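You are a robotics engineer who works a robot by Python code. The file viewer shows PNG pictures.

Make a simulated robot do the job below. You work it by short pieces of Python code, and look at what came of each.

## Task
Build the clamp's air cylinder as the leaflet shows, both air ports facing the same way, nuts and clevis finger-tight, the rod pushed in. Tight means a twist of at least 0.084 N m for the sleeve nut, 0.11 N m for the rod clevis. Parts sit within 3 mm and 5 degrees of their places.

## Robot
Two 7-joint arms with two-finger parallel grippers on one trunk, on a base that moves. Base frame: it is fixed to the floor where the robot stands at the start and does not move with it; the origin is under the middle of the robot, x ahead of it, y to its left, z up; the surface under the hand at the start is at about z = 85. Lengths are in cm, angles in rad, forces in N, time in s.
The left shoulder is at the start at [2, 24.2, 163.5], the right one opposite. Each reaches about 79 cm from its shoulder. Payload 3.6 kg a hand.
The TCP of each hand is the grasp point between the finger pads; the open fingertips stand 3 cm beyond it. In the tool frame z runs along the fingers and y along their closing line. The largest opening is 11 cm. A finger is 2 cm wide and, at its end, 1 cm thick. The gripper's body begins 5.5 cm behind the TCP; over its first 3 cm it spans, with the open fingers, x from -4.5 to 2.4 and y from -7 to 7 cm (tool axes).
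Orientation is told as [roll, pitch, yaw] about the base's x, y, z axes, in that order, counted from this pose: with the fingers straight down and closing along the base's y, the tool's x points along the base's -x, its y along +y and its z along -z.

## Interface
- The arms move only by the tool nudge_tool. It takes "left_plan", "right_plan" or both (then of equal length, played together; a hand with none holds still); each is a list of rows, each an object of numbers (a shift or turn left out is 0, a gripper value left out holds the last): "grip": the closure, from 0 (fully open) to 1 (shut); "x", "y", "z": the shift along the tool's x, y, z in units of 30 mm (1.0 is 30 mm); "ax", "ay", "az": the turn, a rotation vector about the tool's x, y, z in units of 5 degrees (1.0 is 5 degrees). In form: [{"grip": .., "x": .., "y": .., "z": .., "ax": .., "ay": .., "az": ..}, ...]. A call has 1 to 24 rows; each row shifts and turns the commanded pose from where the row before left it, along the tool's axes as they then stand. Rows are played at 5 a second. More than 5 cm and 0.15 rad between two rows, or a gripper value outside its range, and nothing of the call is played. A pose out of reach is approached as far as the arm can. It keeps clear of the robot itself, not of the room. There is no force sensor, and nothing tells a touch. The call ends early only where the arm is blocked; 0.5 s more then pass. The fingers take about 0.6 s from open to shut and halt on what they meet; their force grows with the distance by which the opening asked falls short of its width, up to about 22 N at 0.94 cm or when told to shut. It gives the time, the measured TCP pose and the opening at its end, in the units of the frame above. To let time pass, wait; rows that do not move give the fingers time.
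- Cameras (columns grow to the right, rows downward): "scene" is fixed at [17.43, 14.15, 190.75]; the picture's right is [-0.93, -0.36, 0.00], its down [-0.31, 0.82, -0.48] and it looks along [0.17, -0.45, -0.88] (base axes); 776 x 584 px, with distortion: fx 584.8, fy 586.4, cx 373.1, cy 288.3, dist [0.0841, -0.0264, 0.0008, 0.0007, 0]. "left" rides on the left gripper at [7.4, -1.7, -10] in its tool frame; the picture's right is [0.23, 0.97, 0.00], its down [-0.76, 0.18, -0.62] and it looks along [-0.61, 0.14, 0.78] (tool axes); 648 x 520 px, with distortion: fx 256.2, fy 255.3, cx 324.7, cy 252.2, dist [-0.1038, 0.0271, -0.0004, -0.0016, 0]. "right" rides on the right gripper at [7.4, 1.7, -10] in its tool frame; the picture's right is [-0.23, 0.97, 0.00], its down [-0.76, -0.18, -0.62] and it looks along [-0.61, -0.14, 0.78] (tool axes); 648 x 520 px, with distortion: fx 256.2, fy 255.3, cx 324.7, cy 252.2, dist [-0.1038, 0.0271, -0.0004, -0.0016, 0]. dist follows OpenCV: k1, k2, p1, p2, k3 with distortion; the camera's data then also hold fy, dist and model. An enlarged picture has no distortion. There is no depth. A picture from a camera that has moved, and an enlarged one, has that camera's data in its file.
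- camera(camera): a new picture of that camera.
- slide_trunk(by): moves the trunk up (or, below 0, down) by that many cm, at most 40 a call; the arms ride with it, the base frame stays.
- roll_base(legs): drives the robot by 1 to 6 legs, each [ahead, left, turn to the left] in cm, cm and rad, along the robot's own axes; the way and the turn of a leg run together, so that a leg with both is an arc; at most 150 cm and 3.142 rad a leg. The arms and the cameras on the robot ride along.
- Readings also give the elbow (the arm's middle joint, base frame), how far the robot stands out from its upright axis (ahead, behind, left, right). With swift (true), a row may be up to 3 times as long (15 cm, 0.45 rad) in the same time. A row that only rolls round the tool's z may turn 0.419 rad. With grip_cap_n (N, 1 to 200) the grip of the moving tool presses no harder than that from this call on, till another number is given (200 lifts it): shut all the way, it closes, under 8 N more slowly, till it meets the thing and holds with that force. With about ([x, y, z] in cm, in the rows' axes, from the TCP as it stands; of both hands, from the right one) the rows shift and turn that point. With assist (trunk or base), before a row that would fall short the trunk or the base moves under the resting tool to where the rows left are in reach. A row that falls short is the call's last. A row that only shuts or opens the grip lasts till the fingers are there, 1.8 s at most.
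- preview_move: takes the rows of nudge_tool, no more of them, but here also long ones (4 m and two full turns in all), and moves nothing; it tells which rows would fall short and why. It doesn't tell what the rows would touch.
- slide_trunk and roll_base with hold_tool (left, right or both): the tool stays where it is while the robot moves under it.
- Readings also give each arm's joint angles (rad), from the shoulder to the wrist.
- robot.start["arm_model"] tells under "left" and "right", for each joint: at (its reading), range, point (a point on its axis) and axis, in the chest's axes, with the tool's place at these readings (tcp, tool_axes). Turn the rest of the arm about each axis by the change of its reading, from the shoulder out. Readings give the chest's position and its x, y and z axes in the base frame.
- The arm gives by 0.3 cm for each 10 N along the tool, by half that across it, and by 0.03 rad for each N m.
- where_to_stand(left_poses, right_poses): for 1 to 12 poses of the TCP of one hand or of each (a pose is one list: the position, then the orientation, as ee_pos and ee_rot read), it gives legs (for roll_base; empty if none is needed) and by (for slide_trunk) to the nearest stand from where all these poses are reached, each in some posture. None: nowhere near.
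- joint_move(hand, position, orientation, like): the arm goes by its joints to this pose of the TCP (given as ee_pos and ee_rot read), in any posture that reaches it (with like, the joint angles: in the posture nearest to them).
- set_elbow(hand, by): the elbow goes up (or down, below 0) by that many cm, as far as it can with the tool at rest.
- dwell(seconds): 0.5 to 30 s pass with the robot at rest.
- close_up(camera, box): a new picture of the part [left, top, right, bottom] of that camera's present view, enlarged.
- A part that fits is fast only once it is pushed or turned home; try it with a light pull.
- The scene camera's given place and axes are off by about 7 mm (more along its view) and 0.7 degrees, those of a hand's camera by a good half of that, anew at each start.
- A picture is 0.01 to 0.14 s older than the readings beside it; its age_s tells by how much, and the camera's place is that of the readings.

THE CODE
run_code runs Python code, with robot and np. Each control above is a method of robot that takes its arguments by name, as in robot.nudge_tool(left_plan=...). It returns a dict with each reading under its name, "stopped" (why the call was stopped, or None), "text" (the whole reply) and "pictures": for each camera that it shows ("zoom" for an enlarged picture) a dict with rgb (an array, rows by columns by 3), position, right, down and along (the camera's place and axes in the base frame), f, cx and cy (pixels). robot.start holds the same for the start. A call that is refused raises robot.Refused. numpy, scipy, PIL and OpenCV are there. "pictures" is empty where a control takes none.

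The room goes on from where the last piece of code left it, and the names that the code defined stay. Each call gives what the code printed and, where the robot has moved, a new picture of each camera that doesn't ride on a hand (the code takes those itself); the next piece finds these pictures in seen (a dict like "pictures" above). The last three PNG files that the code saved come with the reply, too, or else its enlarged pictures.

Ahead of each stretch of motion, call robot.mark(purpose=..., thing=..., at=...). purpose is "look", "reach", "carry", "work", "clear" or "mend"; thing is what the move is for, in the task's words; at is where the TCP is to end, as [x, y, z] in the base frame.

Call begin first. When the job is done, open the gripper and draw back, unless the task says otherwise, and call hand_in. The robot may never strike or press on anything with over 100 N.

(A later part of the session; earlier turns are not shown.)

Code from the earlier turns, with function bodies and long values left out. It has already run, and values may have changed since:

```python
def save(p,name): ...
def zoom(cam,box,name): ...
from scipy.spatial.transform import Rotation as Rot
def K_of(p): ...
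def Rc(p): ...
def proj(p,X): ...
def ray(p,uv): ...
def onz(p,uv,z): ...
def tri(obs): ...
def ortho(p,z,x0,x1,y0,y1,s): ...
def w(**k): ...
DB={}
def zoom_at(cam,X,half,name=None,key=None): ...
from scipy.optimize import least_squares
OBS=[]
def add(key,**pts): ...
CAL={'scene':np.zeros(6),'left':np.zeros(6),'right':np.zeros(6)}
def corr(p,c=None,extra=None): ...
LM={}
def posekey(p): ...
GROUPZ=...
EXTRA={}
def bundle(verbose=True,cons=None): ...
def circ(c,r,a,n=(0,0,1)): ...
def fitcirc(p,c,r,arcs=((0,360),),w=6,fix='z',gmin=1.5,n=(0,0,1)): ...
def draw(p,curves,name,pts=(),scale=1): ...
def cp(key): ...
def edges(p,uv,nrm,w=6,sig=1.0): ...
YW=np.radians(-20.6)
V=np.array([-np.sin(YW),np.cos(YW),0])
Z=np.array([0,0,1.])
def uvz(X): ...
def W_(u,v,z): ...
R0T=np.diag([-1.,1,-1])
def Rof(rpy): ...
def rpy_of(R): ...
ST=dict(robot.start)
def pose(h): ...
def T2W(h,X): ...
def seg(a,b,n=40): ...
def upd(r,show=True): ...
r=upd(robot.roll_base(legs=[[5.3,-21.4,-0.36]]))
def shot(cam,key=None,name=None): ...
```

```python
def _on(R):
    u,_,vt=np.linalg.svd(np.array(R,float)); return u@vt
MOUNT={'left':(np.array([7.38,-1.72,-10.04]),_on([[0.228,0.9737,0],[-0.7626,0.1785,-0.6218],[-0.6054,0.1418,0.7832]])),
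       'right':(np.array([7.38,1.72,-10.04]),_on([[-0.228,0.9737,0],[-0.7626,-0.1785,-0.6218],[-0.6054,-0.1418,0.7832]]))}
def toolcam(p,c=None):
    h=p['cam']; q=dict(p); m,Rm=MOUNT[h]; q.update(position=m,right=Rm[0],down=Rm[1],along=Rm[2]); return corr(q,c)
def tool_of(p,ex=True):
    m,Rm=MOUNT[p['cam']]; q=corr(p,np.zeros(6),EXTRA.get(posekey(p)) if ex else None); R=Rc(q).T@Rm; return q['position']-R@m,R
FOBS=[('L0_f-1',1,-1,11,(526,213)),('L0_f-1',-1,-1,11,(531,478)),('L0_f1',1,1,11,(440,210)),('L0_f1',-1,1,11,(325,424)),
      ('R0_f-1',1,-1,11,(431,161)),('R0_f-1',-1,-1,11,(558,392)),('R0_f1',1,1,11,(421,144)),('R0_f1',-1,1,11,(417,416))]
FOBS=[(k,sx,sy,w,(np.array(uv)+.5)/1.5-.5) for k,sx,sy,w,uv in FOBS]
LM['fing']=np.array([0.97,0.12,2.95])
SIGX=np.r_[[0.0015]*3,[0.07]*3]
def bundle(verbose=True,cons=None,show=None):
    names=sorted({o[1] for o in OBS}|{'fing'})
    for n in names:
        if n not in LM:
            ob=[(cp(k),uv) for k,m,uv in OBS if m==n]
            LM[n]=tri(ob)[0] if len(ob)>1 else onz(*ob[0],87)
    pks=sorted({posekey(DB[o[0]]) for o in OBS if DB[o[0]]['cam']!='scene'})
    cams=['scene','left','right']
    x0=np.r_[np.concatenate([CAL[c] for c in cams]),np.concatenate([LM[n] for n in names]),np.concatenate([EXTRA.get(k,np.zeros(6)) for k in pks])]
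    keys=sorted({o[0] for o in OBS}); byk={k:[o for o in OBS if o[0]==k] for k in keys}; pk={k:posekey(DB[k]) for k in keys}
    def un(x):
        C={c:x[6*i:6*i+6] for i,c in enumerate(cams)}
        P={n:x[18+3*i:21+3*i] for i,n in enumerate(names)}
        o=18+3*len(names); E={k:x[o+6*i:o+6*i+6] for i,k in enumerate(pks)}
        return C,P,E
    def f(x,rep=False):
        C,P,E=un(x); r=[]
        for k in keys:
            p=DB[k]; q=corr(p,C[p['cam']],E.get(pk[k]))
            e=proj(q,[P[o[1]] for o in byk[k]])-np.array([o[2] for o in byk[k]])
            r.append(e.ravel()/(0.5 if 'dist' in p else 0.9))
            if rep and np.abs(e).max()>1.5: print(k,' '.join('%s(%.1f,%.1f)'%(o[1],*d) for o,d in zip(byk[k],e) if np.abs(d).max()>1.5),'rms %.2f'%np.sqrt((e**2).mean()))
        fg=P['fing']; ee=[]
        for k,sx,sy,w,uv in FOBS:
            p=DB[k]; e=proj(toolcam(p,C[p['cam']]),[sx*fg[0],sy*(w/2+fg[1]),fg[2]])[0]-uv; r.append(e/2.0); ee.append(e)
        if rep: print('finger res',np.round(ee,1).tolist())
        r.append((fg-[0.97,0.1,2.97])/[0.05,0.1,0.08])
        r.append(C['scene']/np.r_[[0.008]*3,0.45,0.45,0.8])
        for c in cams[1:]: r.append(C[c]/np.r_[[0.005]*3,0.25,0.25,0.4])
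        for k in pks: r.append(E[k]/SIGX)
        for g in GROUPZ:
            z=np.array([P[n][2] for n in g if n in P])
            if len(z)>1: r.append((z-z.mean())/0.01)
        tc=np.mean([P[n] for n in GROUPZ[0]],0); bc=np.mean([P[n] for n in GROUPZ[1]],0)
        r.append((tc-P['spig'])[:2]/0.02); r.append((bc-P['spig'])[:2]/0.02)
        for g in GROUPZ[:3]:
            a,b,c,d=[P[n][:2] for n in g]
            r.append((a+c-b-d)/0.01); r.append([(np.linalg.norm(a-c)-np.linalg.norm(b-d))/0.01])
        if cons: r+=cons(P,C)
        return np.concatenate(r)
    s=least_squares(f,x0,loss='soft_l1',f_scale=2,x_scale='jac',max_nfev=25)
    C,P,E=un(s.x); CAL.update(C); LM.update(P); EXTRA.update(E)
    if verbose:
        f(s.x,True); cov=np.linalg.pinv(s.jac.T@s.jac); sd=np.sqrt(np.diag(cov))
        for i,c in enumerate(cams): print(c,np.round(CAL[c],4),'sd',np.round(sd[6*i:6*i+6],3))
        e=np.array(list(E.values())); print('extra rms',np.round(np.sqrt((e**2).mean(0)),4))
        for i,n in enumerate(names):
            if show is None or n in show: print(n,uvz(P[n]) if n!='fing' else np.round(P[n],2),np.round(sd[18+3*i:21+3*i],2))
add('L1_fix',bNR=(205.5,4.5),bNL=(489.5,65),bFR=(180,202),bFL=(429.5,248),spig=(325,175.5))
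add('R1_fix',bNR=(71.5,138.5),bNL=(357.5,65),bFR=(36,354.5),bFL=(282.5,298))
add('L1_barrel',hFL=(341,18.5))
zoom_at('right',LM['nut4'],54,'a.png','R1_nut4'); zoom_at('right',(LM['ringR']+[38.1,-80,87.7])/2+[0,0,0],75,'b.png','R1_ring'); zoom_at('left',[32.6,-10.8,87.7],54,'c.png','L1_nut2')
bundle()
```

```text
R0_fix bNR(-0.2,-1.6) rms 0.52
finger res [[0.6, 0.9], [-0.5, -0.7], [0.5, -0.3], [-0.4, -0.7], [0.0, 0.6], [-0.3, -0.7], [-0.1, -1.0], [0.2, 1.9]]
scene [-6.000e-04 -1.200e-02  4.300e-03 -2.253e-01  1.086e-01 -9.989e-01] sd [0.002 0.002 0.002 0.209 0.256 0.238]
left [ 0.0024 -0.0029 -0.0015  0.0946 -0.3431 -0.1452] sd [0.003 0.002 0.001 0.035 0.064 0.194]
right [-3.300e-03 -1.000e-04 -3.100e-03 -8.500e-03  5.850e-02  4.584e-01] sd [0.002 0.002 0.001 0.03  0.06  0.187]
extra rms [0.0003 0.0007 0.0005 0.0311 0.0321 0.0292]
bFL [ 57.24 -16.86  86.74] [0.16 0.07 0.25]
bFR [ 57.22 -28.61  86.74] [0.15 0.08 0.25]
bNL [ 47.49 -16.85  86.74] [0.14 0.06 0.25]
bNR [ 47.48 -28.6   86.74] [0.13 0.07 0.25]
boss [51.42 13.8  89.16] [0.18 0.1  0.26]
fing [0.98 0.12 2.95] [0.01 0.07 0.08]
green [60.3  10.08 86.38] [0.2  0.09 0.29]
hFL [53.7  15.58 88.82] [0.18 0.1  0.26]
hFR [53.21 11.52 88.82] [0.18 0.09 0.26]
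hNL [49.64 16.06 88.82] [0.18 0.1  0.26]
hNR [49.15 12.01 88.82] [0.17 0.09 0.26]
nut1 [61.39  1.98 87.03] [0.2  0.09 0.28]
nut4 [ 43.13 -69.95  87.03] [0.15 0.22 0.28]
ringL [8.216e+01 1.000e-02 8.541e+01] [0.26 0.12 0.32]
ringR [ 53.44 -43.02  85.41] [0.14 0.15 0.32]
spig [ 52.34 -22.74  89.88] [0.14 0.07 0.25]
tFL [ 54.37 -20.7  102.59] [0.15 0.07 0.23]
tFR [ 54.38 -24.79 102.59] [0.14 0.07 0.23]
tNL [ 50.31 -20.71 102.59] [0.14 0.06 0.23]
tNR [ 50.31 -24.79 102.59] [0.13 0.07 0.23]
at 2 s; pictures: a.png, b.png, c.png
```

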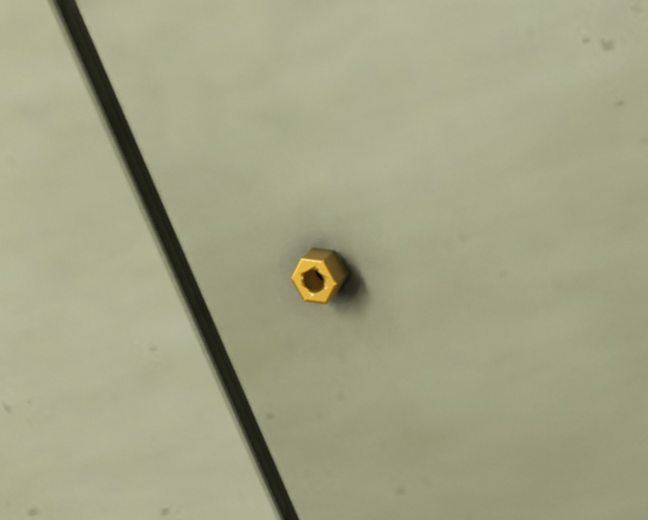

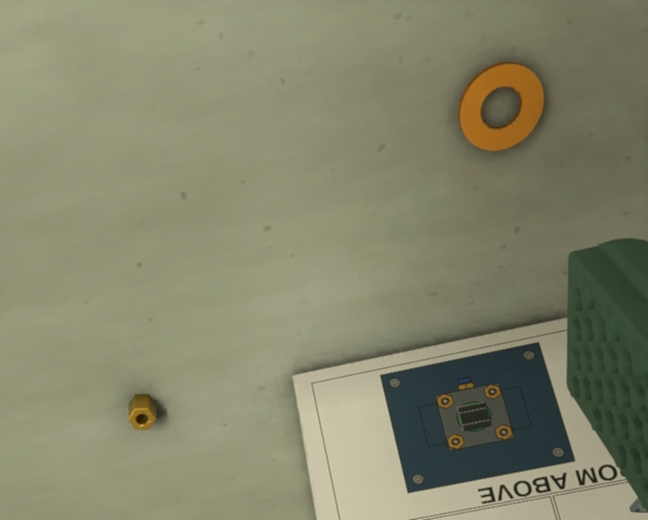

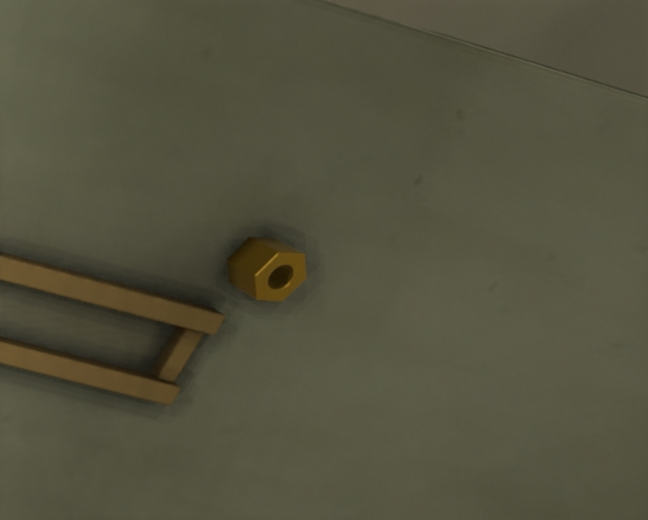

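```python
from scipy.spatial.transform import Slerp
add('R1_nut4',nut4=(314,280)); add('R1_ring',ringR=(501.5,107.5),nut3=(141.5,418)); add('R0',nut3=(124.5,186)); add('L1_nut2',nut2=(280.5,277)); add('L0',nut2=(270,147)); add('L1',nut3=(94.5,233.5))
OBS[:]=[o for o in OBS if not(o[0] in('L1','R0','L0') and o[1] in('nut3',) and o[0]=='L1')]
ZT=85.03
CMD={}; GRIP={'left':0.,'right':0.}
def sync(*hs):
    for h in hs or ('left','right'): CMD[h]=pose(h)
def RT(yaw=0,pitch=0,roll=0):
    return Rot.from_euler('z',YW).as_matrix()@Rot.from_euler('xyz',np.radians([roll,pitch,yaw])).as_matrix()@R0T
def gw(w): return float(np.clip(1-w/11.,0,1))
def dense(h,wps,rnd):
    p,R=CMD[h]; g=GRIP[h]; P=[p]; Q=[Rot.from_matrix(R).as_quat()]; G=[g]
    for wp in wps:
        p2=np.array(wp[0],float) if wp[0] is not None else p; R2=wp[1] if len(wp)>1 and wp[1] is not None else R; g2=wp[2] if len(wp)>2 and wp[2] is not None else g
        dv=Rot.from_matrix(R.T@R2).as_rotvec()
        n=max(2,int(np.ceil(max(np.linalg.norm(p2-p),np.linalg.norm(dv)*30)/0.05)))
        t=np.linspace(0,1,n+1)[1:]
        P+=list(p+t[:,None]*(p2-p)); G+=list(g+t*(g2-g))
        for q in (Rot.from_matrix(R)*Rot.from_rotvec(t[:,None]*dv)).as_quat(): Q.append(q if q@Q[-1]>0 else -q)
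        p,R,g=p2,R2,g2
    D=np.c_[np.array(P),np.array(Q),np.array(G)]
    k=int(rnd/0.05)
    if k>1 and len(wps)>1:
        k=min(k,len(D)//2-1); pad=np.r_[2*D[0]-D[k:0:-1],D,2*D[-1]-D[-2:-k-2:-1]]; ker=np.hanning(2*k+1); ker/=ker.sum()
        D=np.stack([np.convolve(pad[:,i],ker,'valid') for i in range(D.shape[1])],1)
    return D
def sample(D,v,n=None,vend=None):
    dp=np.linalg.norm(np.diff(D[:,:3],axis=0),axis=1); Rq=Rot.from_quat(D[:,3:7]); da=(Rq[:-1].inv()*Rq[1:]).magnitude()
    s=np.r_[0,np.cumsum(np.maximum(np.maximum(dp/v,da/0.142),1e-6))]; S=s[-1]
    def prof(n):
        i=np.arange(n)+.5; w=np.minimum(1,np.minimum(i/2.0,(n-i)/(vend or 2.5))); return w
    if n is None:
        n=1
        while prof(n).sum()<S: n+=1
    w=prof(n); ss=np.cumsum(w)/w.sum()*S
    return np.stack([np.interp(ss,s,D[:,i]) for i in range(D.shape[1])],1)
def torows(h,T):
    p,R=CMD[h]; rows=[]; poses=[]
    for d in T:
        R2=Rot.from_quat(d[3:7]).as_matrix(); dp=R.T@(d[:3]-p)/3; dv=np.degrees(Rot.from_matrix(R.T@R2).as_rotvec())/5
        rows.append(dict(x=float(dp[0]),y=float(dp[1]),z=float(dp[2]),ax=float(dv[0]),ay=float(dv[1]),az=float(dv[2]),grip=float(np.clip(d[7],0,1)))); p,R=d[:3].copy(),R2; poses.append((p,R))
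    return rows,poses
def go(left=None,right=None,v=4.6,rnd=4,preview=False,show=True,vend=None,tail=None,**kw):
    W={h:w for h,w in (('left',left),('right',right)) if w}
    vv=v if isinstance(v,dict) else {h:v for h in W}
    D={h:dense(h,w,rnd) for h,w in W.items()}
    n=max(len(sample(D[h],vv[h],vend=vend)) for h in W)
    RP={h:torows(h,sample(D[h],vv[h],n,vend)) for h in W}
    if tail:
        for h in W:
            for g in tail.get(h,[None]*len(list(tail.values())[0])):
                RP[h][0].append(dict(grip=float(g) if g is not None else RP[h][0][-1]['grip'])); RP[h][1].append(RP[h][1][-1])
        n=len(RP[h][0])
    if preview:
        k=int(np.ceil(n/24)); pl={}
        for h in W:
            T=sample(D[h],vv[h],min(n,24)); pl[h+'_plan']=torows(h,T)[0]
        print(n,'rows;',robot.preview_move(**pl)['text']); return
    nc=int(np.ceil(n/24)); cut=np.linspace(0,n,nc+1).round().astype(int)
    for a,b in zip(cut[:-1],cut[1:]):
        r=robot.nudge_tool(**{h+'_plan':RP[h][0][a:b] for h in W},**kw); upd(r,False)
        if r.get('stopped'):
            print(r['text'][:600]); sync(*W); break
        for h in W: CMD[h]=RP[h][1][b-1]; GRIP[h]=RP[h][0][b-1]['grip']
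    if show: state(*W)
    return r
def state(*hs):
    for h in hs or ('left','right'):
        p,R=pose(h); e=p-CMD[h][0]
        print(h,'uvz',uvz(p),'rpy',np.round(np.degrees(Rot.from_matrix(Rot.from_euler('z',-YW).as_matrix()@R@R0T).as_euler('xyz')),1),'err',uvz(e),np.round(np.degrees(Rot.from_matrix(R@CMD[h][1].T).as_rotvec()),2),'w',ST[h+'_gripper_width'],'elbow',uvz(ST[h+'_elbow']),'q',np.round(ST[h+'_joint angles'],2))
    print('t',ST['t'],'chest',uvz(ST['chest position']))
sync()
wl=[(W_(44,-8,116),RT(0)),(W_(56,17,113),RT(0))]; wr=[(W_(51,-44,113),RT(0),gw(6))]
go(left=wl,right=wr,preview=True)
```

```text
13 rows; every row is in reach
at 2 s; pictures: scene
```

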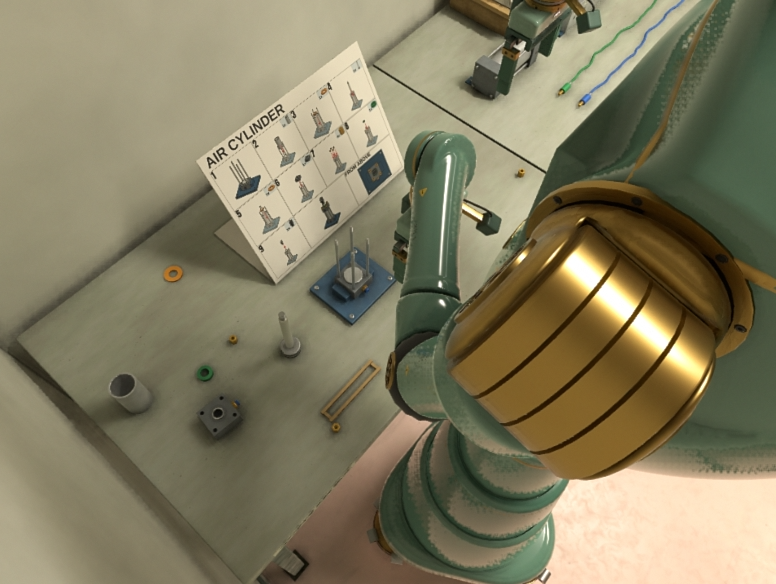

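```python
robot.mark(purpose='reach',thing='barrel',at=[68.6,-3.2,93.5])
go(left=[(W_(56,17,112),RT(0),gw(8))],right=[(W_(51,-44,112),RT(0),gw(6))])
shot('left','L2','a.png'); shot('right','R2','b.png')
for h,k in (('left','L2'),('right','R2')):
    t=tool_of(DB[k]); print(uvz(t[0]-CMD[h][0]),np.round(np.degrees(Rot.from_matrix(t[1]@CMD[h][1].T).as_rotvec()),2))
```

```text
left uvz [ 55.98  16.94 111.98] rpy [ 0.1  0.1 -0.3] err [-0.02 -0.06 -0.02] [ 0.15  0.07 -0.31] w 8.0 elbow [ 28.81  16.66 141.15] q [ 0.58  0.47 -0.55  0.87  1.14 -1.54  0.52]
right uvz [ 51.09 -44.17 112.02] rpy [ 0.  0. -0.] err [ 0.09 -0.17  0.02] [ 0.    0.   -0.03] w 6.05 elbow [ 26.6  -56.61 139.28] q [ 0.49  0.48 -0.84  1.28  1.18 -1.63  1.03]
t 5.2 chest [  9.01 -20.15 163.55]
[-0.04 -0.01 -0.05] [ 0.06  0.08 -0.32]
[ 0.1  -0.14  0.07] [-0.07 -0.07 -0.03]
at 5 s; pictures: scene, a.png, b.png
```

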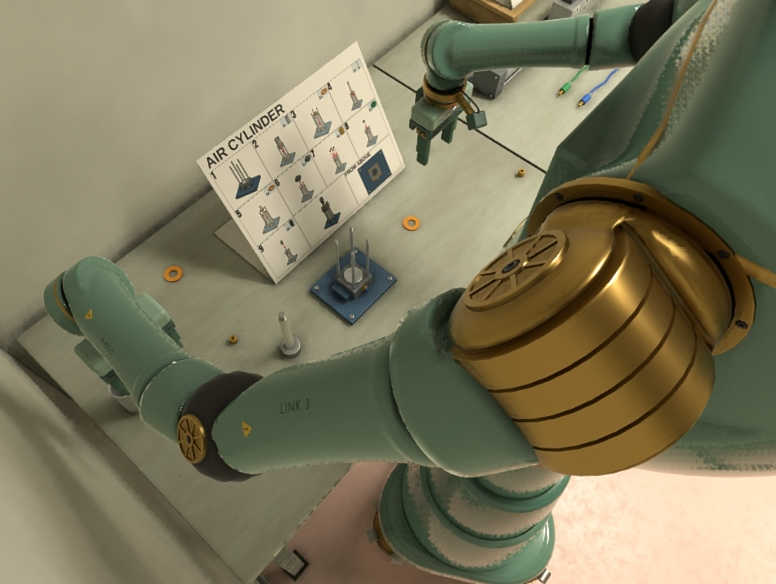

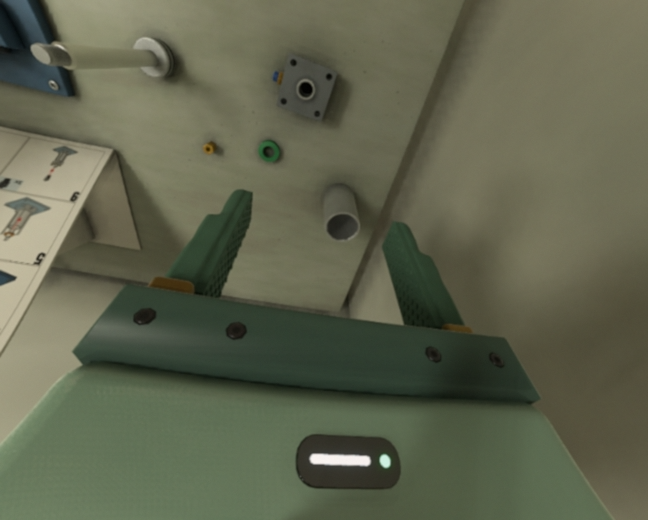

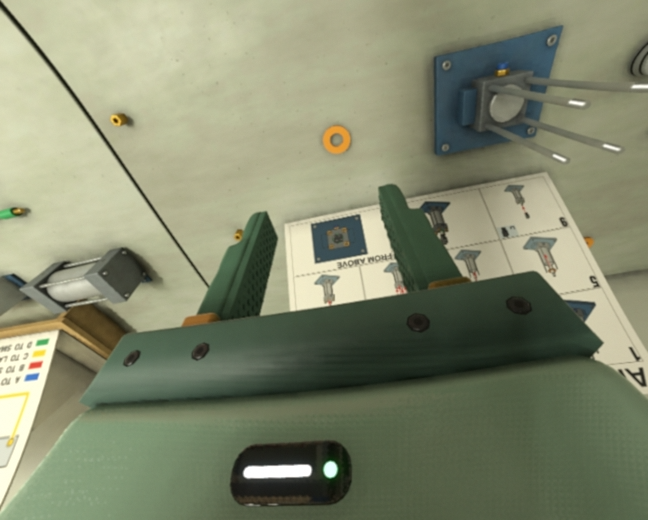

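```python
z=zoom('left',[10,170,190,310],'a.png')
zoom_at('left',W_(56,11,88),80,'b.png','L2_head')
zoom_at('left',W_(51.5,-8,95),85,'c.png','L2_rod')
```

```text
a.png (520, 648, 3) {'position': array([ 50.86,  -2.77, 122.  ]), 'right': array([1.348e-01, 9.909e-01, 9.000e-04]), 'down': array([ 0.7769, -0.1063,  0.6206]), 'along': array([ 0.6151, -0.0829, -0.7841]), 'f': 795.4, 'cx': 1077.0, 'cy': 301.0, 'age_s': 0.036}
at 5 s; pictures: a.png, b.png, c.png
```

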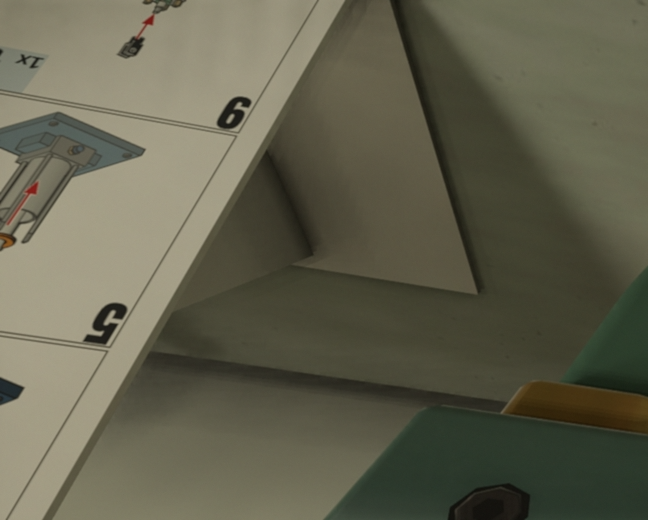

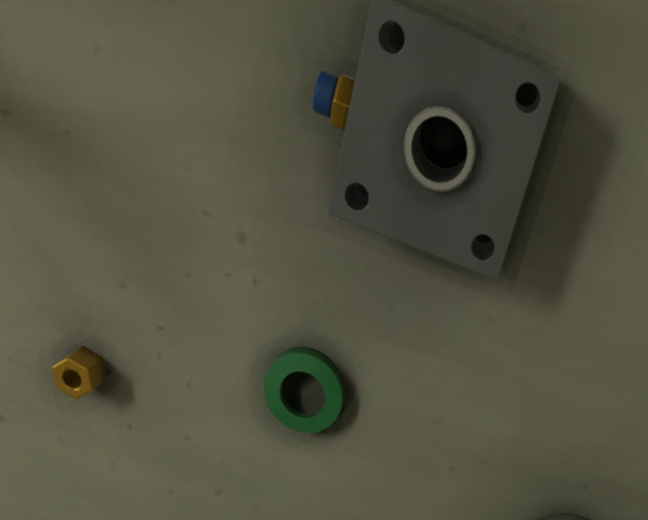

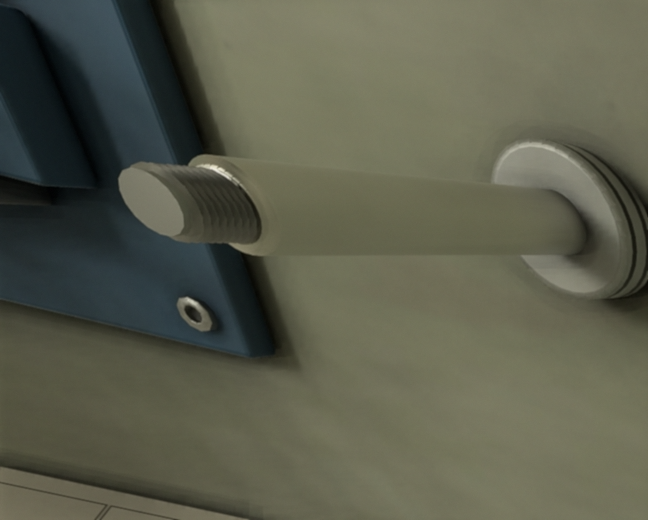

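```python
zoom_at('left',[68.6,-3.2,91],54,'a.png','L2_barrel')
zoom_at('right',W_(52.3,-22.7,93),105,'b.png','R2_fix')
zoom_at('right',LM['ringR'],54,'c.png','R2_ring')
```

```text
at 5 s; pictures: a.png, b.png, c.png
```

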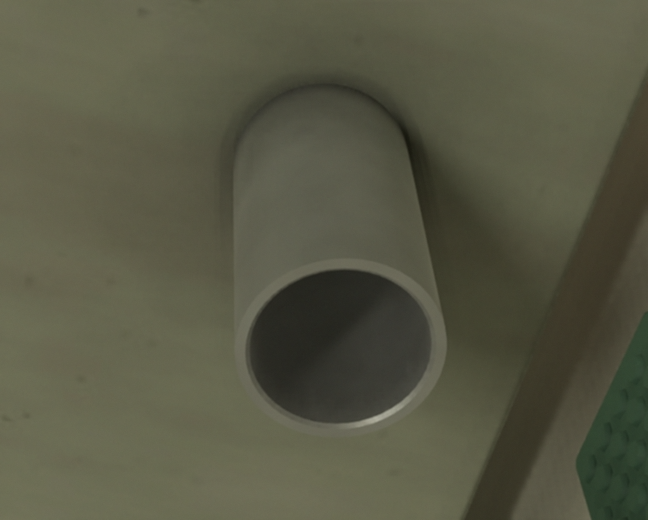

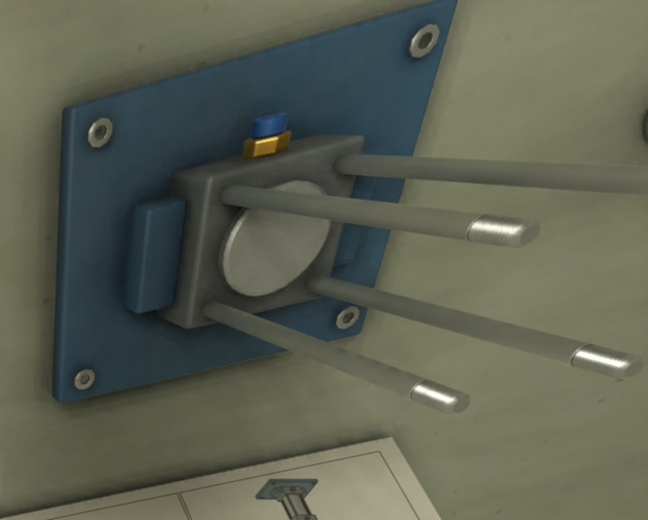

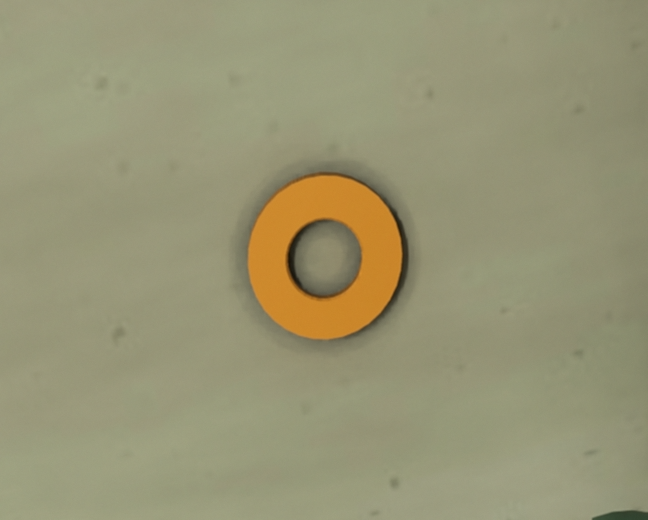

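```python
def addcirc(key,name,r,X=None,**k):
    p=cp(key); c,rr,e,n=fitcirc(p,LM[name] if X is None else X,r,**k); uv=proj(p,c)[0]; add(key,**{name:uv}); print(key,name,uvz(c),'r %.3f e %.2f n %d'%(rr,e,n),np.round(uv,1)); return c,rr
add('L2_head',hNR=(391,37),hNL=(527.5,97),hFL=(482.5,247),hFR=(356.5,196),nut1=(71.5,379))
addcirc('L2_head','boss',1.04,X=onz(cp('L2_head'),(439.5,149),LM['boss'][2]),w=3)
addcirc('L2_head','green',0.82,X=onz(cp('L2_head'),(302.5,394),LM['green'][2]),w=3)
add('L2_rod',bFL=(196,313.5),rodtip=(151,200)); add('S_rod',rodtip=(372,161))
add('R2_fix',bNR=(100,132),bNL=(423.5,40.5),bFR=(84.5,379.5),bFL=(347.5,318),tNR=(530,233),tFL=(634,366),tFR=(462,403))
addcirc('R2_ring','ringR',0.9,X=onz(cp('R2_ring'),(324,258.5),LM['ringR'][2]),w=3)
addcirc('L2_barrel','bar',2.03,X=onz(cp('L2_barrel'),(340,348),93.6),w=4)
addcirc('S_barrel','bar',2.03,X=onz(cp('S_barrel'),(328,239),93.6),w=4)
bundle()
robot.mark(purpose='reach',thing='barrel',at=np.round(LM['bar'],1).tolist())
r=upd(robot.slide_trunk(by=-38,hold_tool='both')); print(ST['stands out'])
```

```text
L2_head boss [51.4  14.03 89.16] r 1.031 e 0.15 n 120 [439.  149.1]
L2_head green [60.27 10.32 86.38] r 0.824 e 0.08 n 120 [302.1 394.5]
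R2_ring ringR [ 53.36 -42.97  85.41] r 0.903 e 0.10 n 120 [324.  258.8]
L2_barrel bar [65.54 21.75 93.6 ] r 2.023 e 0.14 n 111 [339.6 348.8]
S_barrel bar [65.64 21.42 93.6 ] r 2.004 e 0.13 n 108 [328.  238.9]
R0_fix bNR(-0.3,-2.1) rms 0.61
finger res [[1.2, 0.4], [-0.2, -1.3], [-0.1, 0.1], [-0.7, -0.3], [-0.3, 0.9], [-0.7, -0.4], [0.1, -1.3], [0.5, 1.7]]
scene [-9.0000e-04 -1.2100e-02  5.3000e-03 -2.4180e-01  2.2940e-01 -1.1677e+00] sd [0.002 0.001 0.001 0.185 0.18  0.179]
left [-0.0006 -0.003  -0.0009  0.0947 -0.3023 -0.0817] sd [0.002 0.002 0.001 0.029 0.058 0.184]
right [-4.200e-03  5.000e-04 -3.200e-03  2.900e-03  6.090e-02  5.357e-01] sd [0.002 0.001 0.001 0.025 0.057 0.177]
extra rms [0.0006 0.0007 0.0007 0.04   0.046  0.0488]
bFL [ 57.26 -16.83  86.55] [0.12 0.05 0.21]
bFR [ 57.26 -28.61  86.55] [0.11 0.06 0.21]
bNL [ 47.49 -16.83  86.55] [0.11 0.05 0.21]
bNR [ 47.48 -28.61  86.55] [0.1  0.05 0.21]
bar [65.31 21.56 94.01] [0.18 0.08 0.27]
boss [51.42 13.9  88.92] [0.13 0.07 0.21]
fing [0.97 0.1  2.95] [0.01 0.07 0.08]
green [60.37 10.17 86.07] [0.14 0.07 0.23]
hFL [53.7  15.69 88.58] [0.13 0.07 0.21]
hFR [53.22 11.62 88.58] [0.13 0.06 0.21]
hNL [49.63 16.17 88.58] [0.12 0.07 0.21]
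hNR [49.15 12.1  88.58] [0.12 0.06 0.21]
nut1 [61.51  2.04 86.66] [0.13 0.06 0.21]
nut2 [34.56  1.53 86.66] [0.11 0.08 0.21]
nut3 [ 64.48 -62.33  86.66] [0.13 0.12 0.21]
nut4 [ 43.23 -70.28  86.66] [0.11 0.11 0.21]
ringL [82.09  0.14 85.43] [0.17 0.08 0.22]
ringR [ 53.41 -42.96  85.43] [0.11 0.07 0.22]
rodtip [ 51.91  -4.15 100.52] [0.11 0.07 0.2 ]
spig [ 52.36 -22.73  89.72] [0.11 0.05 0.2 ]
tFL [ 54.39 -20.68 102.48] [0.11 0.05 0.19]
tFR [ 54.39 -24.76 102.48] [0.11 0.05 0.19]
tNL [ 50.31 -20.68 102.48] [0.1  0.05 0.19]
tNR [ 50.32 -24.77 102.48] [0.1  0.05 0.19]
STOPPED the arm was blocked; the commanded pose is now the measured one
left uvz [ 55.79  15.16 112.41] rpy(deg, table) [-0.11 -0.11 -0.48] w 8.0 elbow [ 30.64  26.48 122.25] q [ 0.92  0.86 -0.65  1.65  2.12 -2.48  1.46]
right uvz [ 50.9  -44.69 112.08] rpy(deg, table) [ 0.29 -0.34 -0.2 ] w 6.05 elbow [ 32.61 -65.26 123.38] q [ 1.03  0.81 -0.93  1.94  2.18 -2.41  1.88]
t 10.7 base [1.23, -21.93, -0.361] chest [ 10.31 -20.74 134.44]
[51.5, 31.8, 53.9, 53.3]
at 11 s; pictures: scene
```

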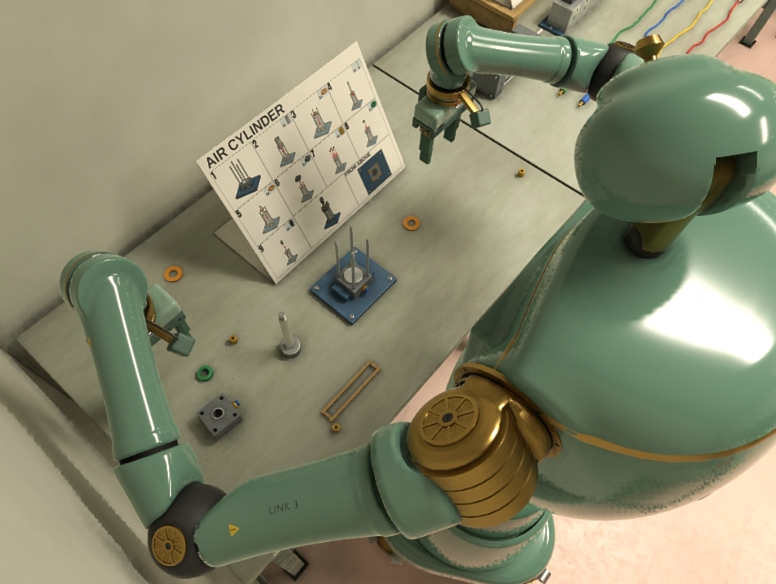

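```python
print(r['text'])
sync()
AM=robot.start['arm_model']
def fk(h,q,pts=False):
    m=AM[h]; R=np.eye(3); t=np.zeros(3); P=[]
    for i in range(7):
        a=np.array(m['axis'][i]); a=a/np.linalg.norm(a); p=np.array(m['point'][i]); P.append(R@p+t)
        Ri=Rot.from_rotvec(a*(q[i]-m['at'][i])).as_matrix(); t=R@(p-Ri@p)+t; R=R@Ri
    out=(R@np.array(m['tcp'])+t, R@np.array(m['tool_axes']).T)
    return out+(np.array(P),) if pts else out
def chest(): return np.array(ST['chest position']),np.array(ST['chest axes']).T
for h in ('left','right'):
    c,C=chest(); p,R,P=fk(h,ST[h+'_joint angles'],True); print(h,uvz(c+C@p),uvz(ST[h+'_ee_pos']),'elbow',uvz(c+C@P[3]),uvz(ST[h+'_elbow']),'sh',uvz(c+C@P[1]))
print([ (q4,round(float(np.linalg.norm((lambda P:P[5]-P[1])(fk('left',[0,0,0,q4,0,0,0],True)[2]))),2)) for q4 in (0.035,0.2,0.4,0.6,0.8,1.0)])
pv=robot.preview_move(left_plan=[dict(x=-1)]); print(pv.keys(),pv['text'])
zoom('scene',[60,440,260,584],'a.png');
```

```text
t: 10.7
left_ee_pos: [57.56, -5.44, 112.41]
left_ee_rot: [-0.002, -0.002, -0.368]
left_gripper_width: 8.0
left_joint angles: [0.916, 0.864, -0.651, 1.646, 2.115, -2.48, 1.463]
left_elbow: [38.0, 14.01, 122.25]
right_ee_pos: [31.92, -59.74, 112.08]
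right_ee_rot: [0.005, -0.006, -0.363]
right_gripper_width: 6.05
right_joint angles: [1.031, 0.806, -0.93, 1.944, 2.18, -2.41, 1.88]
right_elbow: [7.56, -72.56, 123.38]
trunk travel left (down, up): [-45.9, 30.4]
robot x, y, heading: [1.23, -21.93, -0.361]
stands out: [51.5, 31.8, 53.9, 53.3]
chest position: [2.35, -23.04, 134.44]
chest axes: [[0.9353, -0.3514, -0.0407], [0.3519, 0.936, 0.005], [0.0363, -0.019, 0.9992]]
stopped: the arm was blocked; the commanded pose is now the measured one
the left hand was carried 1.8 cm aside
left [ 55.74  15.2  112.32] [ 55.79  15.16 112.41] elbow [ 30.34  26.1  122.54] [ 30.64  26.48 122.25] sh [ 12.27   3.47 134.5 ]
right [ 50.86 -44.57 112.02] [ 50.9  -44.69 112.08] elbow [ 32.69 -65.72 122.86] [ 32.61 -65.26 123.38] sh [ 12.26 -44.88 134.27]
[(0.035, 60.1), (0.2, 60.29), (0.4, 59.97), (0.6, 59.05), (0.8, 57.54), (1.0, 55.46)]
dict_keys(['stopped', 'text', 'every row is in reach', 'pictures']) every row is in reach
a.png (584, 776, 3) {'position': array([ 17.43,  14.15, 190.75]), 'right': array([-0.9346, -0.3556,  0.    ]), 'down': array([-0.3113,  0.8182, -0.4833]), 'along': array([ 0.1719, -0.4517, -0.8754]), 'f': 2329.6, 'cx': 1217.2, 'cy': -576.6, 'age_s': 0.037}
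at 11 s; pictures: scene, a.png
```

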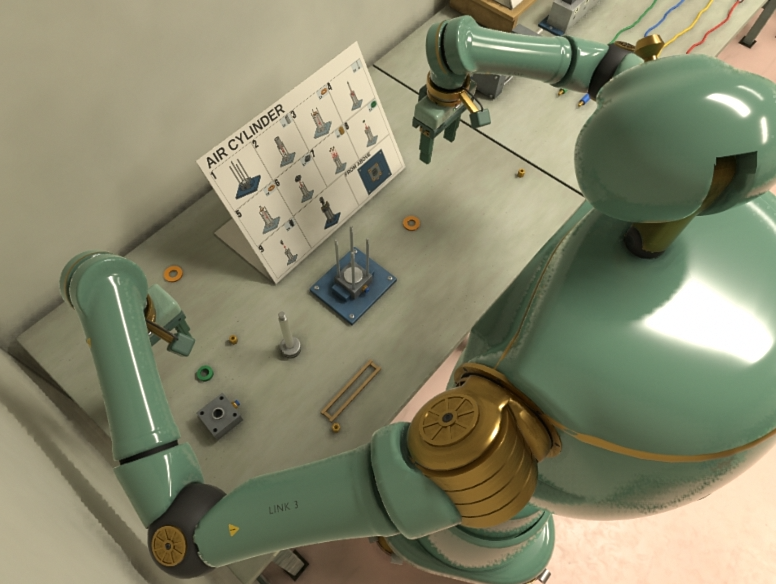

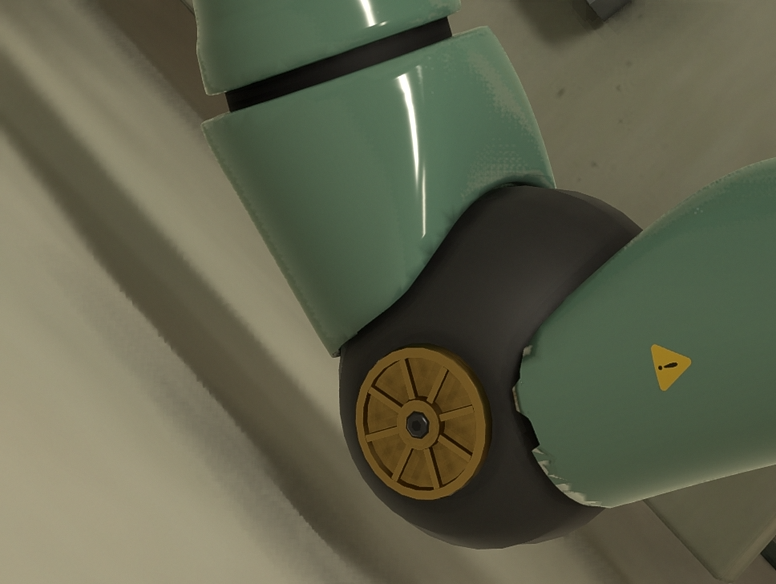

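```python
def elbow_circle(h,p,R=None,sh=None):
    if sh is None:
        c,C=chest(); sh=c+C@np.array(AM[h]['point'][1])
    w=np.array(p)-19*(R[:,2] if R is not None else -Z); d=np.linalg.norm(w-sh); a,b=31.35,28.95
    x=(a*a-b*b+d*d)/(2*d); r=np.sqrt(max(a*a-x*x,0)); n=(w-sh)/d; c=sh+x*n
    return d,r,c,n
def elbow_report(h,wps,sh=None):
    for wp in wps:
        d,r,c,n=elbow_circle(h,wp[0],wp[1],sh); print(uvz(wp[0]),'dist %.1f r %.1f'%(d,r),'centre',uvz(c),'max v %.1f min z %.1f'%(c@V+r*np.sqrt(1-(n@V)**2),c[2]-r*np.sqrt(1-n[2]**2)))
wl=[(CMD['left'][0],RT(0)),(W_(59,13,108),RT(0)),(W_(62,16,104),RT(0)),(W_(65.3,21.56,102),RT(0))]
elbow_report('left',wl)
go(left=[wl[1],wl[3]],preview=True)
```

```text
[ 55.79  15.16 112.41] dist 45.2 r 19.9 centre [ 35.57   9.73 132.85] max v 29.0 min z 113.0
[ 59.  13. 108.] dist 48.3 r 18.0 centre [ 37.08   8.53 130.52] max v 26.2 min z 112.7
[ 62.  16. 104.] dist 52.6 r 14.8 centre [ 38.44  10.06 128.45] max v 24.4 min z 114.0
[ 65.3   21.56 102.  ] dist 57.6 r 8.9 centre [ 39.94  12.91 127.46] max v 21.3 min z 118.8
7 rows; every row is in reach
at 11 s; pictures: scene
```

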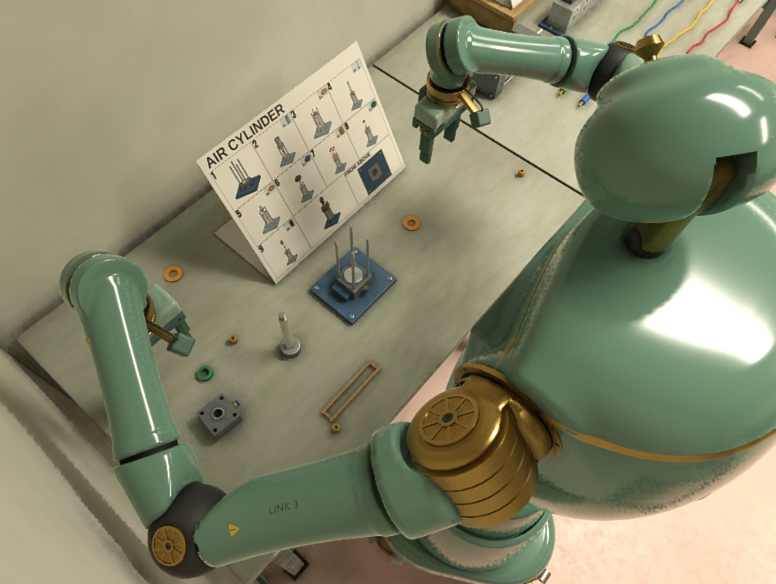

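```python
robot.mark(purpose='mend',thing='elbow off the wall, on the way to the barrel',at=np.round(W_(65.3,21.56,102),1).tolist())
go(left=[(W_(59.5,13.5,107.5),RT(0)),(W_(65.3,21.56,102),RT(0))],v=3.5)
state('right'); print(ST['chest axes'],ST['stands out'])
shot('left','L3','a.png'); zoom_at('left',LM['bar'],75,'b.png','L3_barrel');
```

```text
STOPPED stopped in row 3 (left hand): the arm was blocked; the commanded pose is now the measured one
t: 11.7
left_ee_pos: [58.42, -5.48, 111.29]
left_ee_rot: [-0.006, 0.001, -0.367]
left_gripper_width: 8.0
left_joint angles: [0.902, 0.838, -0.639, 1.62, 2.073, -2.466, 1.433]
left_elbow: [37.9, 13.56, 121.62]
right_ee_pos: [32.3, -59.36, 112.06]
right_ee_rot: [0.0, 0.0, -0.36]
right_gripper_width: 6.05
right_joint angles: [1.031, 0.806, -0.93, 1.944, 2.18, -2.41, 1.88]
right_elbow: [7.56, -72.56, 123.38]
left joints allow a turn about the tool's z of: [4.538, -1.745]
trunk travel left (down, up): [-45.9, 30.4]
robot x, y, heading: [1.24, -21.94, -0.361]
stands out: [52.5, 31.8, 53.9, 52.8]
che
left uvz [ 56.61  15.42 111.29] rpy [-0.3  0.1 -0.4] err [0. 0. 0.] [0. 0. 0.] w 8.0 elbow [ 30.71  26.03 121.62] q [ 0.9   0.84 -0.64  1.62  2.07 -2.47  1.43]
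t 11.7 chest [ 10.72 -20.24 134.44]
right uvz [ 51.12 -44.2  112.06] rpy [ 0.  0. -0.] err [ 0.22  0.49 -0.02] [-0.15  0.42  0.17] w 6.05 elbow [ 32.61 -65.26 123.38] q [ 1.03  0.81 -0.93  1.94  2.18 -2.41  1.88]
t 11.7 chest [ 10.72 -20.24 134.44]
[[0.9351, -0.3518, -0.0436], [0.3521, 0.9359, 0.0004], [0.0406, -0.0157, 0.9991]] [52.5, 31.8, 53.9, 52.8]
at 12 s; pictures: scene, a.png, b.png
```

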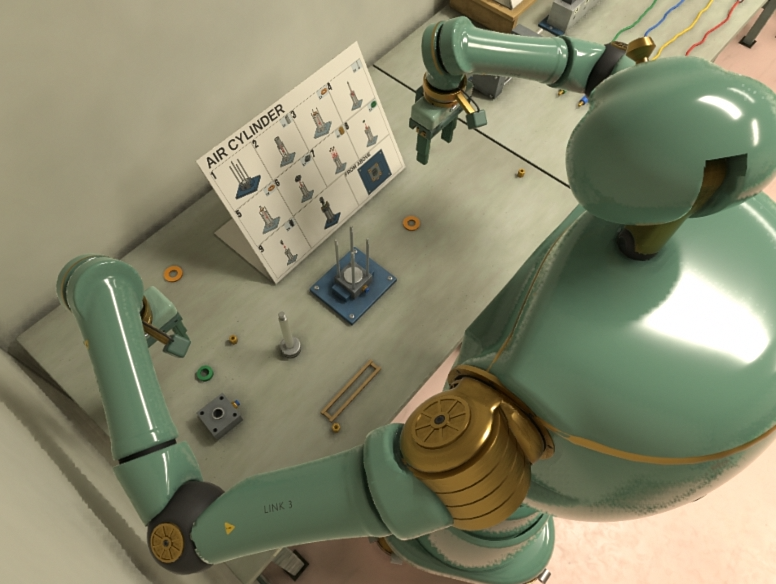

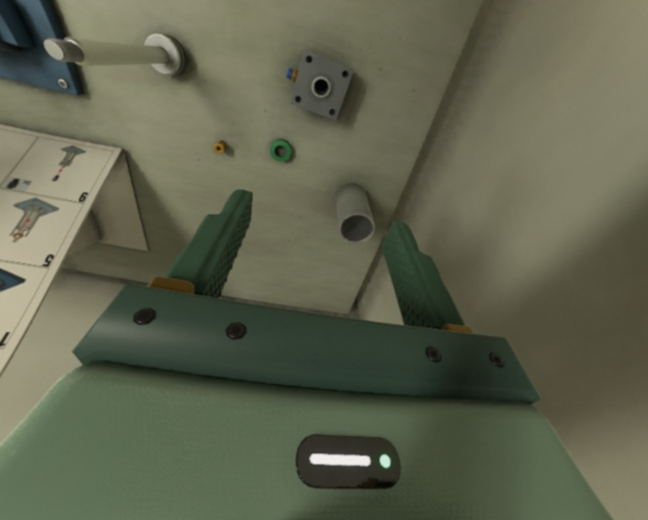

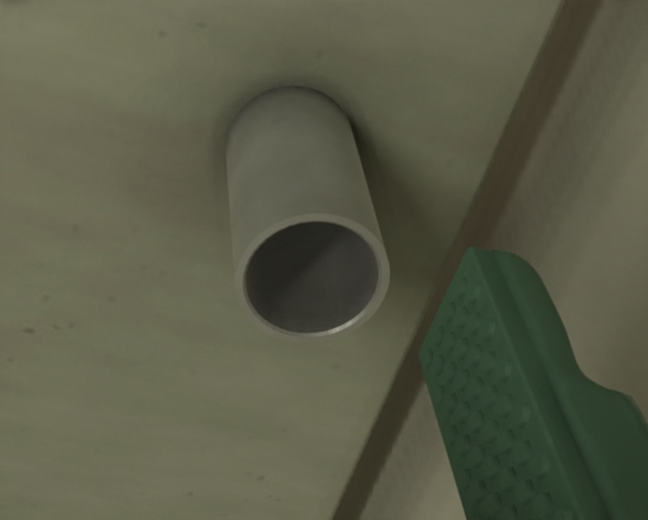

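```python
robot.mark(purpose='mend',thing='elbow off the wall',at=np.round(W_(56.6,11.4,111.3),1).tolist())
r=upd(robot.roll_base(legs=[[0,-4,0]])); sync(); print(ST['chest axes'],ST['stands out'])
wl=[(CMD['left'][0],RT(0)),(W_(61,14,106.5),RT(0)),(W_(65.3,21.56,102),RT(0))]
elbow_report('left',wl)
go(left=wl[1:],preview=True)
```

```text
left uvz [ 56.6   10.83 111.37] rpy(deg, table) [-0.11  0.   -0.48] w 8.0 elbow [ 31.18  22.04 121.89] q [ 0.9   0.84 -0.64  1.62  2.07 -2.47  1.44]
right uvz [ 51.11 -48.84 111.98] rpy(deg, table) [ 0.29 -0.06 -0.03] w 6.05 elbow [ 33.07 -69.27 123.13] q [ 1.03  0.81 -0.93  1.94  2.18 -2.41  1.88]
t 12.5 base [0.2, -25.93, -0.359] chest [ 10.58 -24.88 134.58]
[[0.9352, -0.3514, -0.0434], [0.3519, 0.936, 0.0055], [0.0387, -0.0204, 0.999]] [52.4, 31.8, 53.3, 53.3]
[ 56.6   10.83 111.37] dist 45.7 r 19.6 centre [ 36.09   5.48 132.36] max v 24.5 min z 112.8
[ 61.   14.  106.5] dist 51.5 r 15.7 centre [ 38.09   7.07 129.82] max v 22.1 min z 114.4
[ 65.3   21.56 102.  ] dist 58.9 r 6.6 centre [ 40.02  10.91 127.54] max v 17.0 min z 121.2
6 rows; every row is in reach
at 12 s; pictures: scene
```

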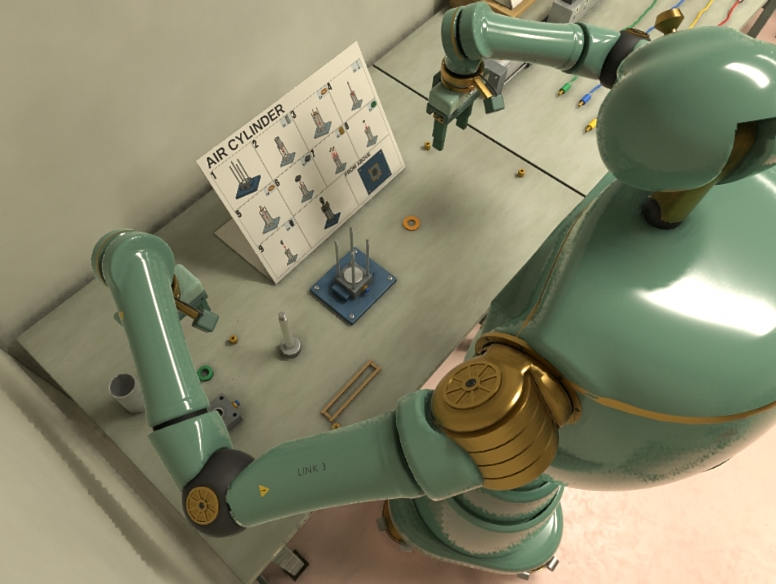

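```python
for h in ('left','right'):
    p=shot(h); t=tool_of(p); print(h,uvz(t[0]),uvz(t[0]-CMD[h][0]),np.round(np.degrees(Rot.from_matrix(t[1]@CMD[h][1].T).as_rotvec()),2))
print(robot.camera(camera='left').keys())
zoom_at('scene',LM['nut3'],65,'a.png','S_nut3'); zoom_at('scene',LM['nut2'],65,'b.png','S_nut2');
```

```text
left [ 56.55  10.84 111.45] [-0.05  0.02  0.08] [ 0.02 -0.05 -0.17]
right [ 51.18 -48.74 111.95] [ 0.07  0.1  -0.03] [-0.04  0.09 -0.07]
dict_keys(['stopped', 'text', 'taken', 'pictures'])
at 12 s; pictures: a.png, b.png
```

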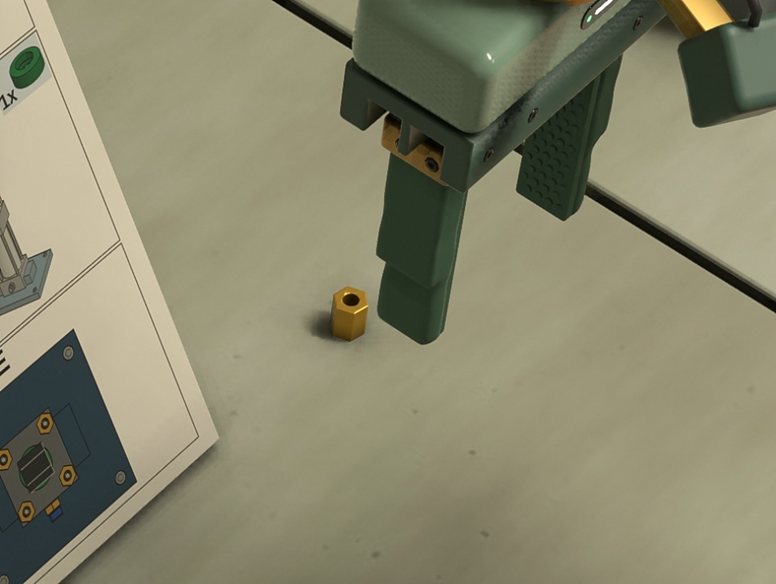

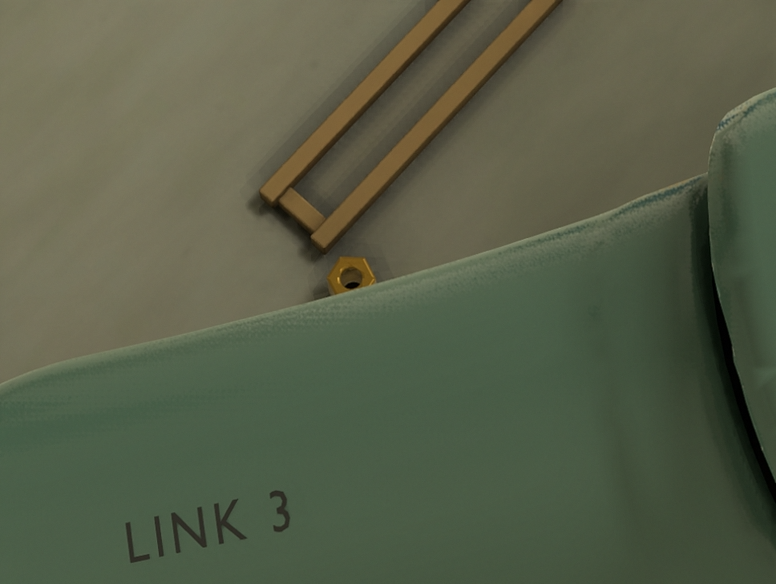

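```python
add('S_nut3',nut3=(350.5,299.5)); add('S_nut2',nut2=(351,276))
robot.mark(purpose='reach',thing='barrel',at=np.round(W_(65.3,21.56,93.5),1).tolist())
go(left=[(W_(65.3,21.56,102),RT(0))],v=3.5)
state('right'); print(ST['chest axes'],ST['stands out'],ST['robot x, y, heading'])
shot('left','L3','a.png'); zoom_at('left',LM['bar'],75,'b.png','L3_barrel');
```

```text
left uvz [ 65.24  22.15 101.9 ] rpy [-0.5  0.  -0. ] err [-0.06  0.59 -0.1 ] [-0.43  0.16 -0.03] w 8.0 elbow [ 37.26  15.43 122.2 ] q [ 1.06  0.56 -0.49  0.65  1.34 -1.95  0.46]
t 14.9 chest [ 10.61 -24.14 134.5 ]
right uvz [ 51.2  -48.12 112.06] rpy [ 0.  0. -0.] err [0.08 0.72 0.08] [-0.25  0.15 -0.  ] w 6.05 elbow [ 33.33 -69.11 122.99] q [ 1.03  0.81 -0.93  1.94  2.18 -2.41  1.88]
t 14.9 chest [ 10.61 -24.14 134.5 ]
[[0.9352, -0.3513, -0.0435], [0.3516, 0.9361, 0.0], [0.0407, -0.0153, 0.9991]] [61.7, 31.8, 52.1, 52.7] [0.22, -25.88, -0.359]
at 15 s; pictures: scene, a.png, b.png
```

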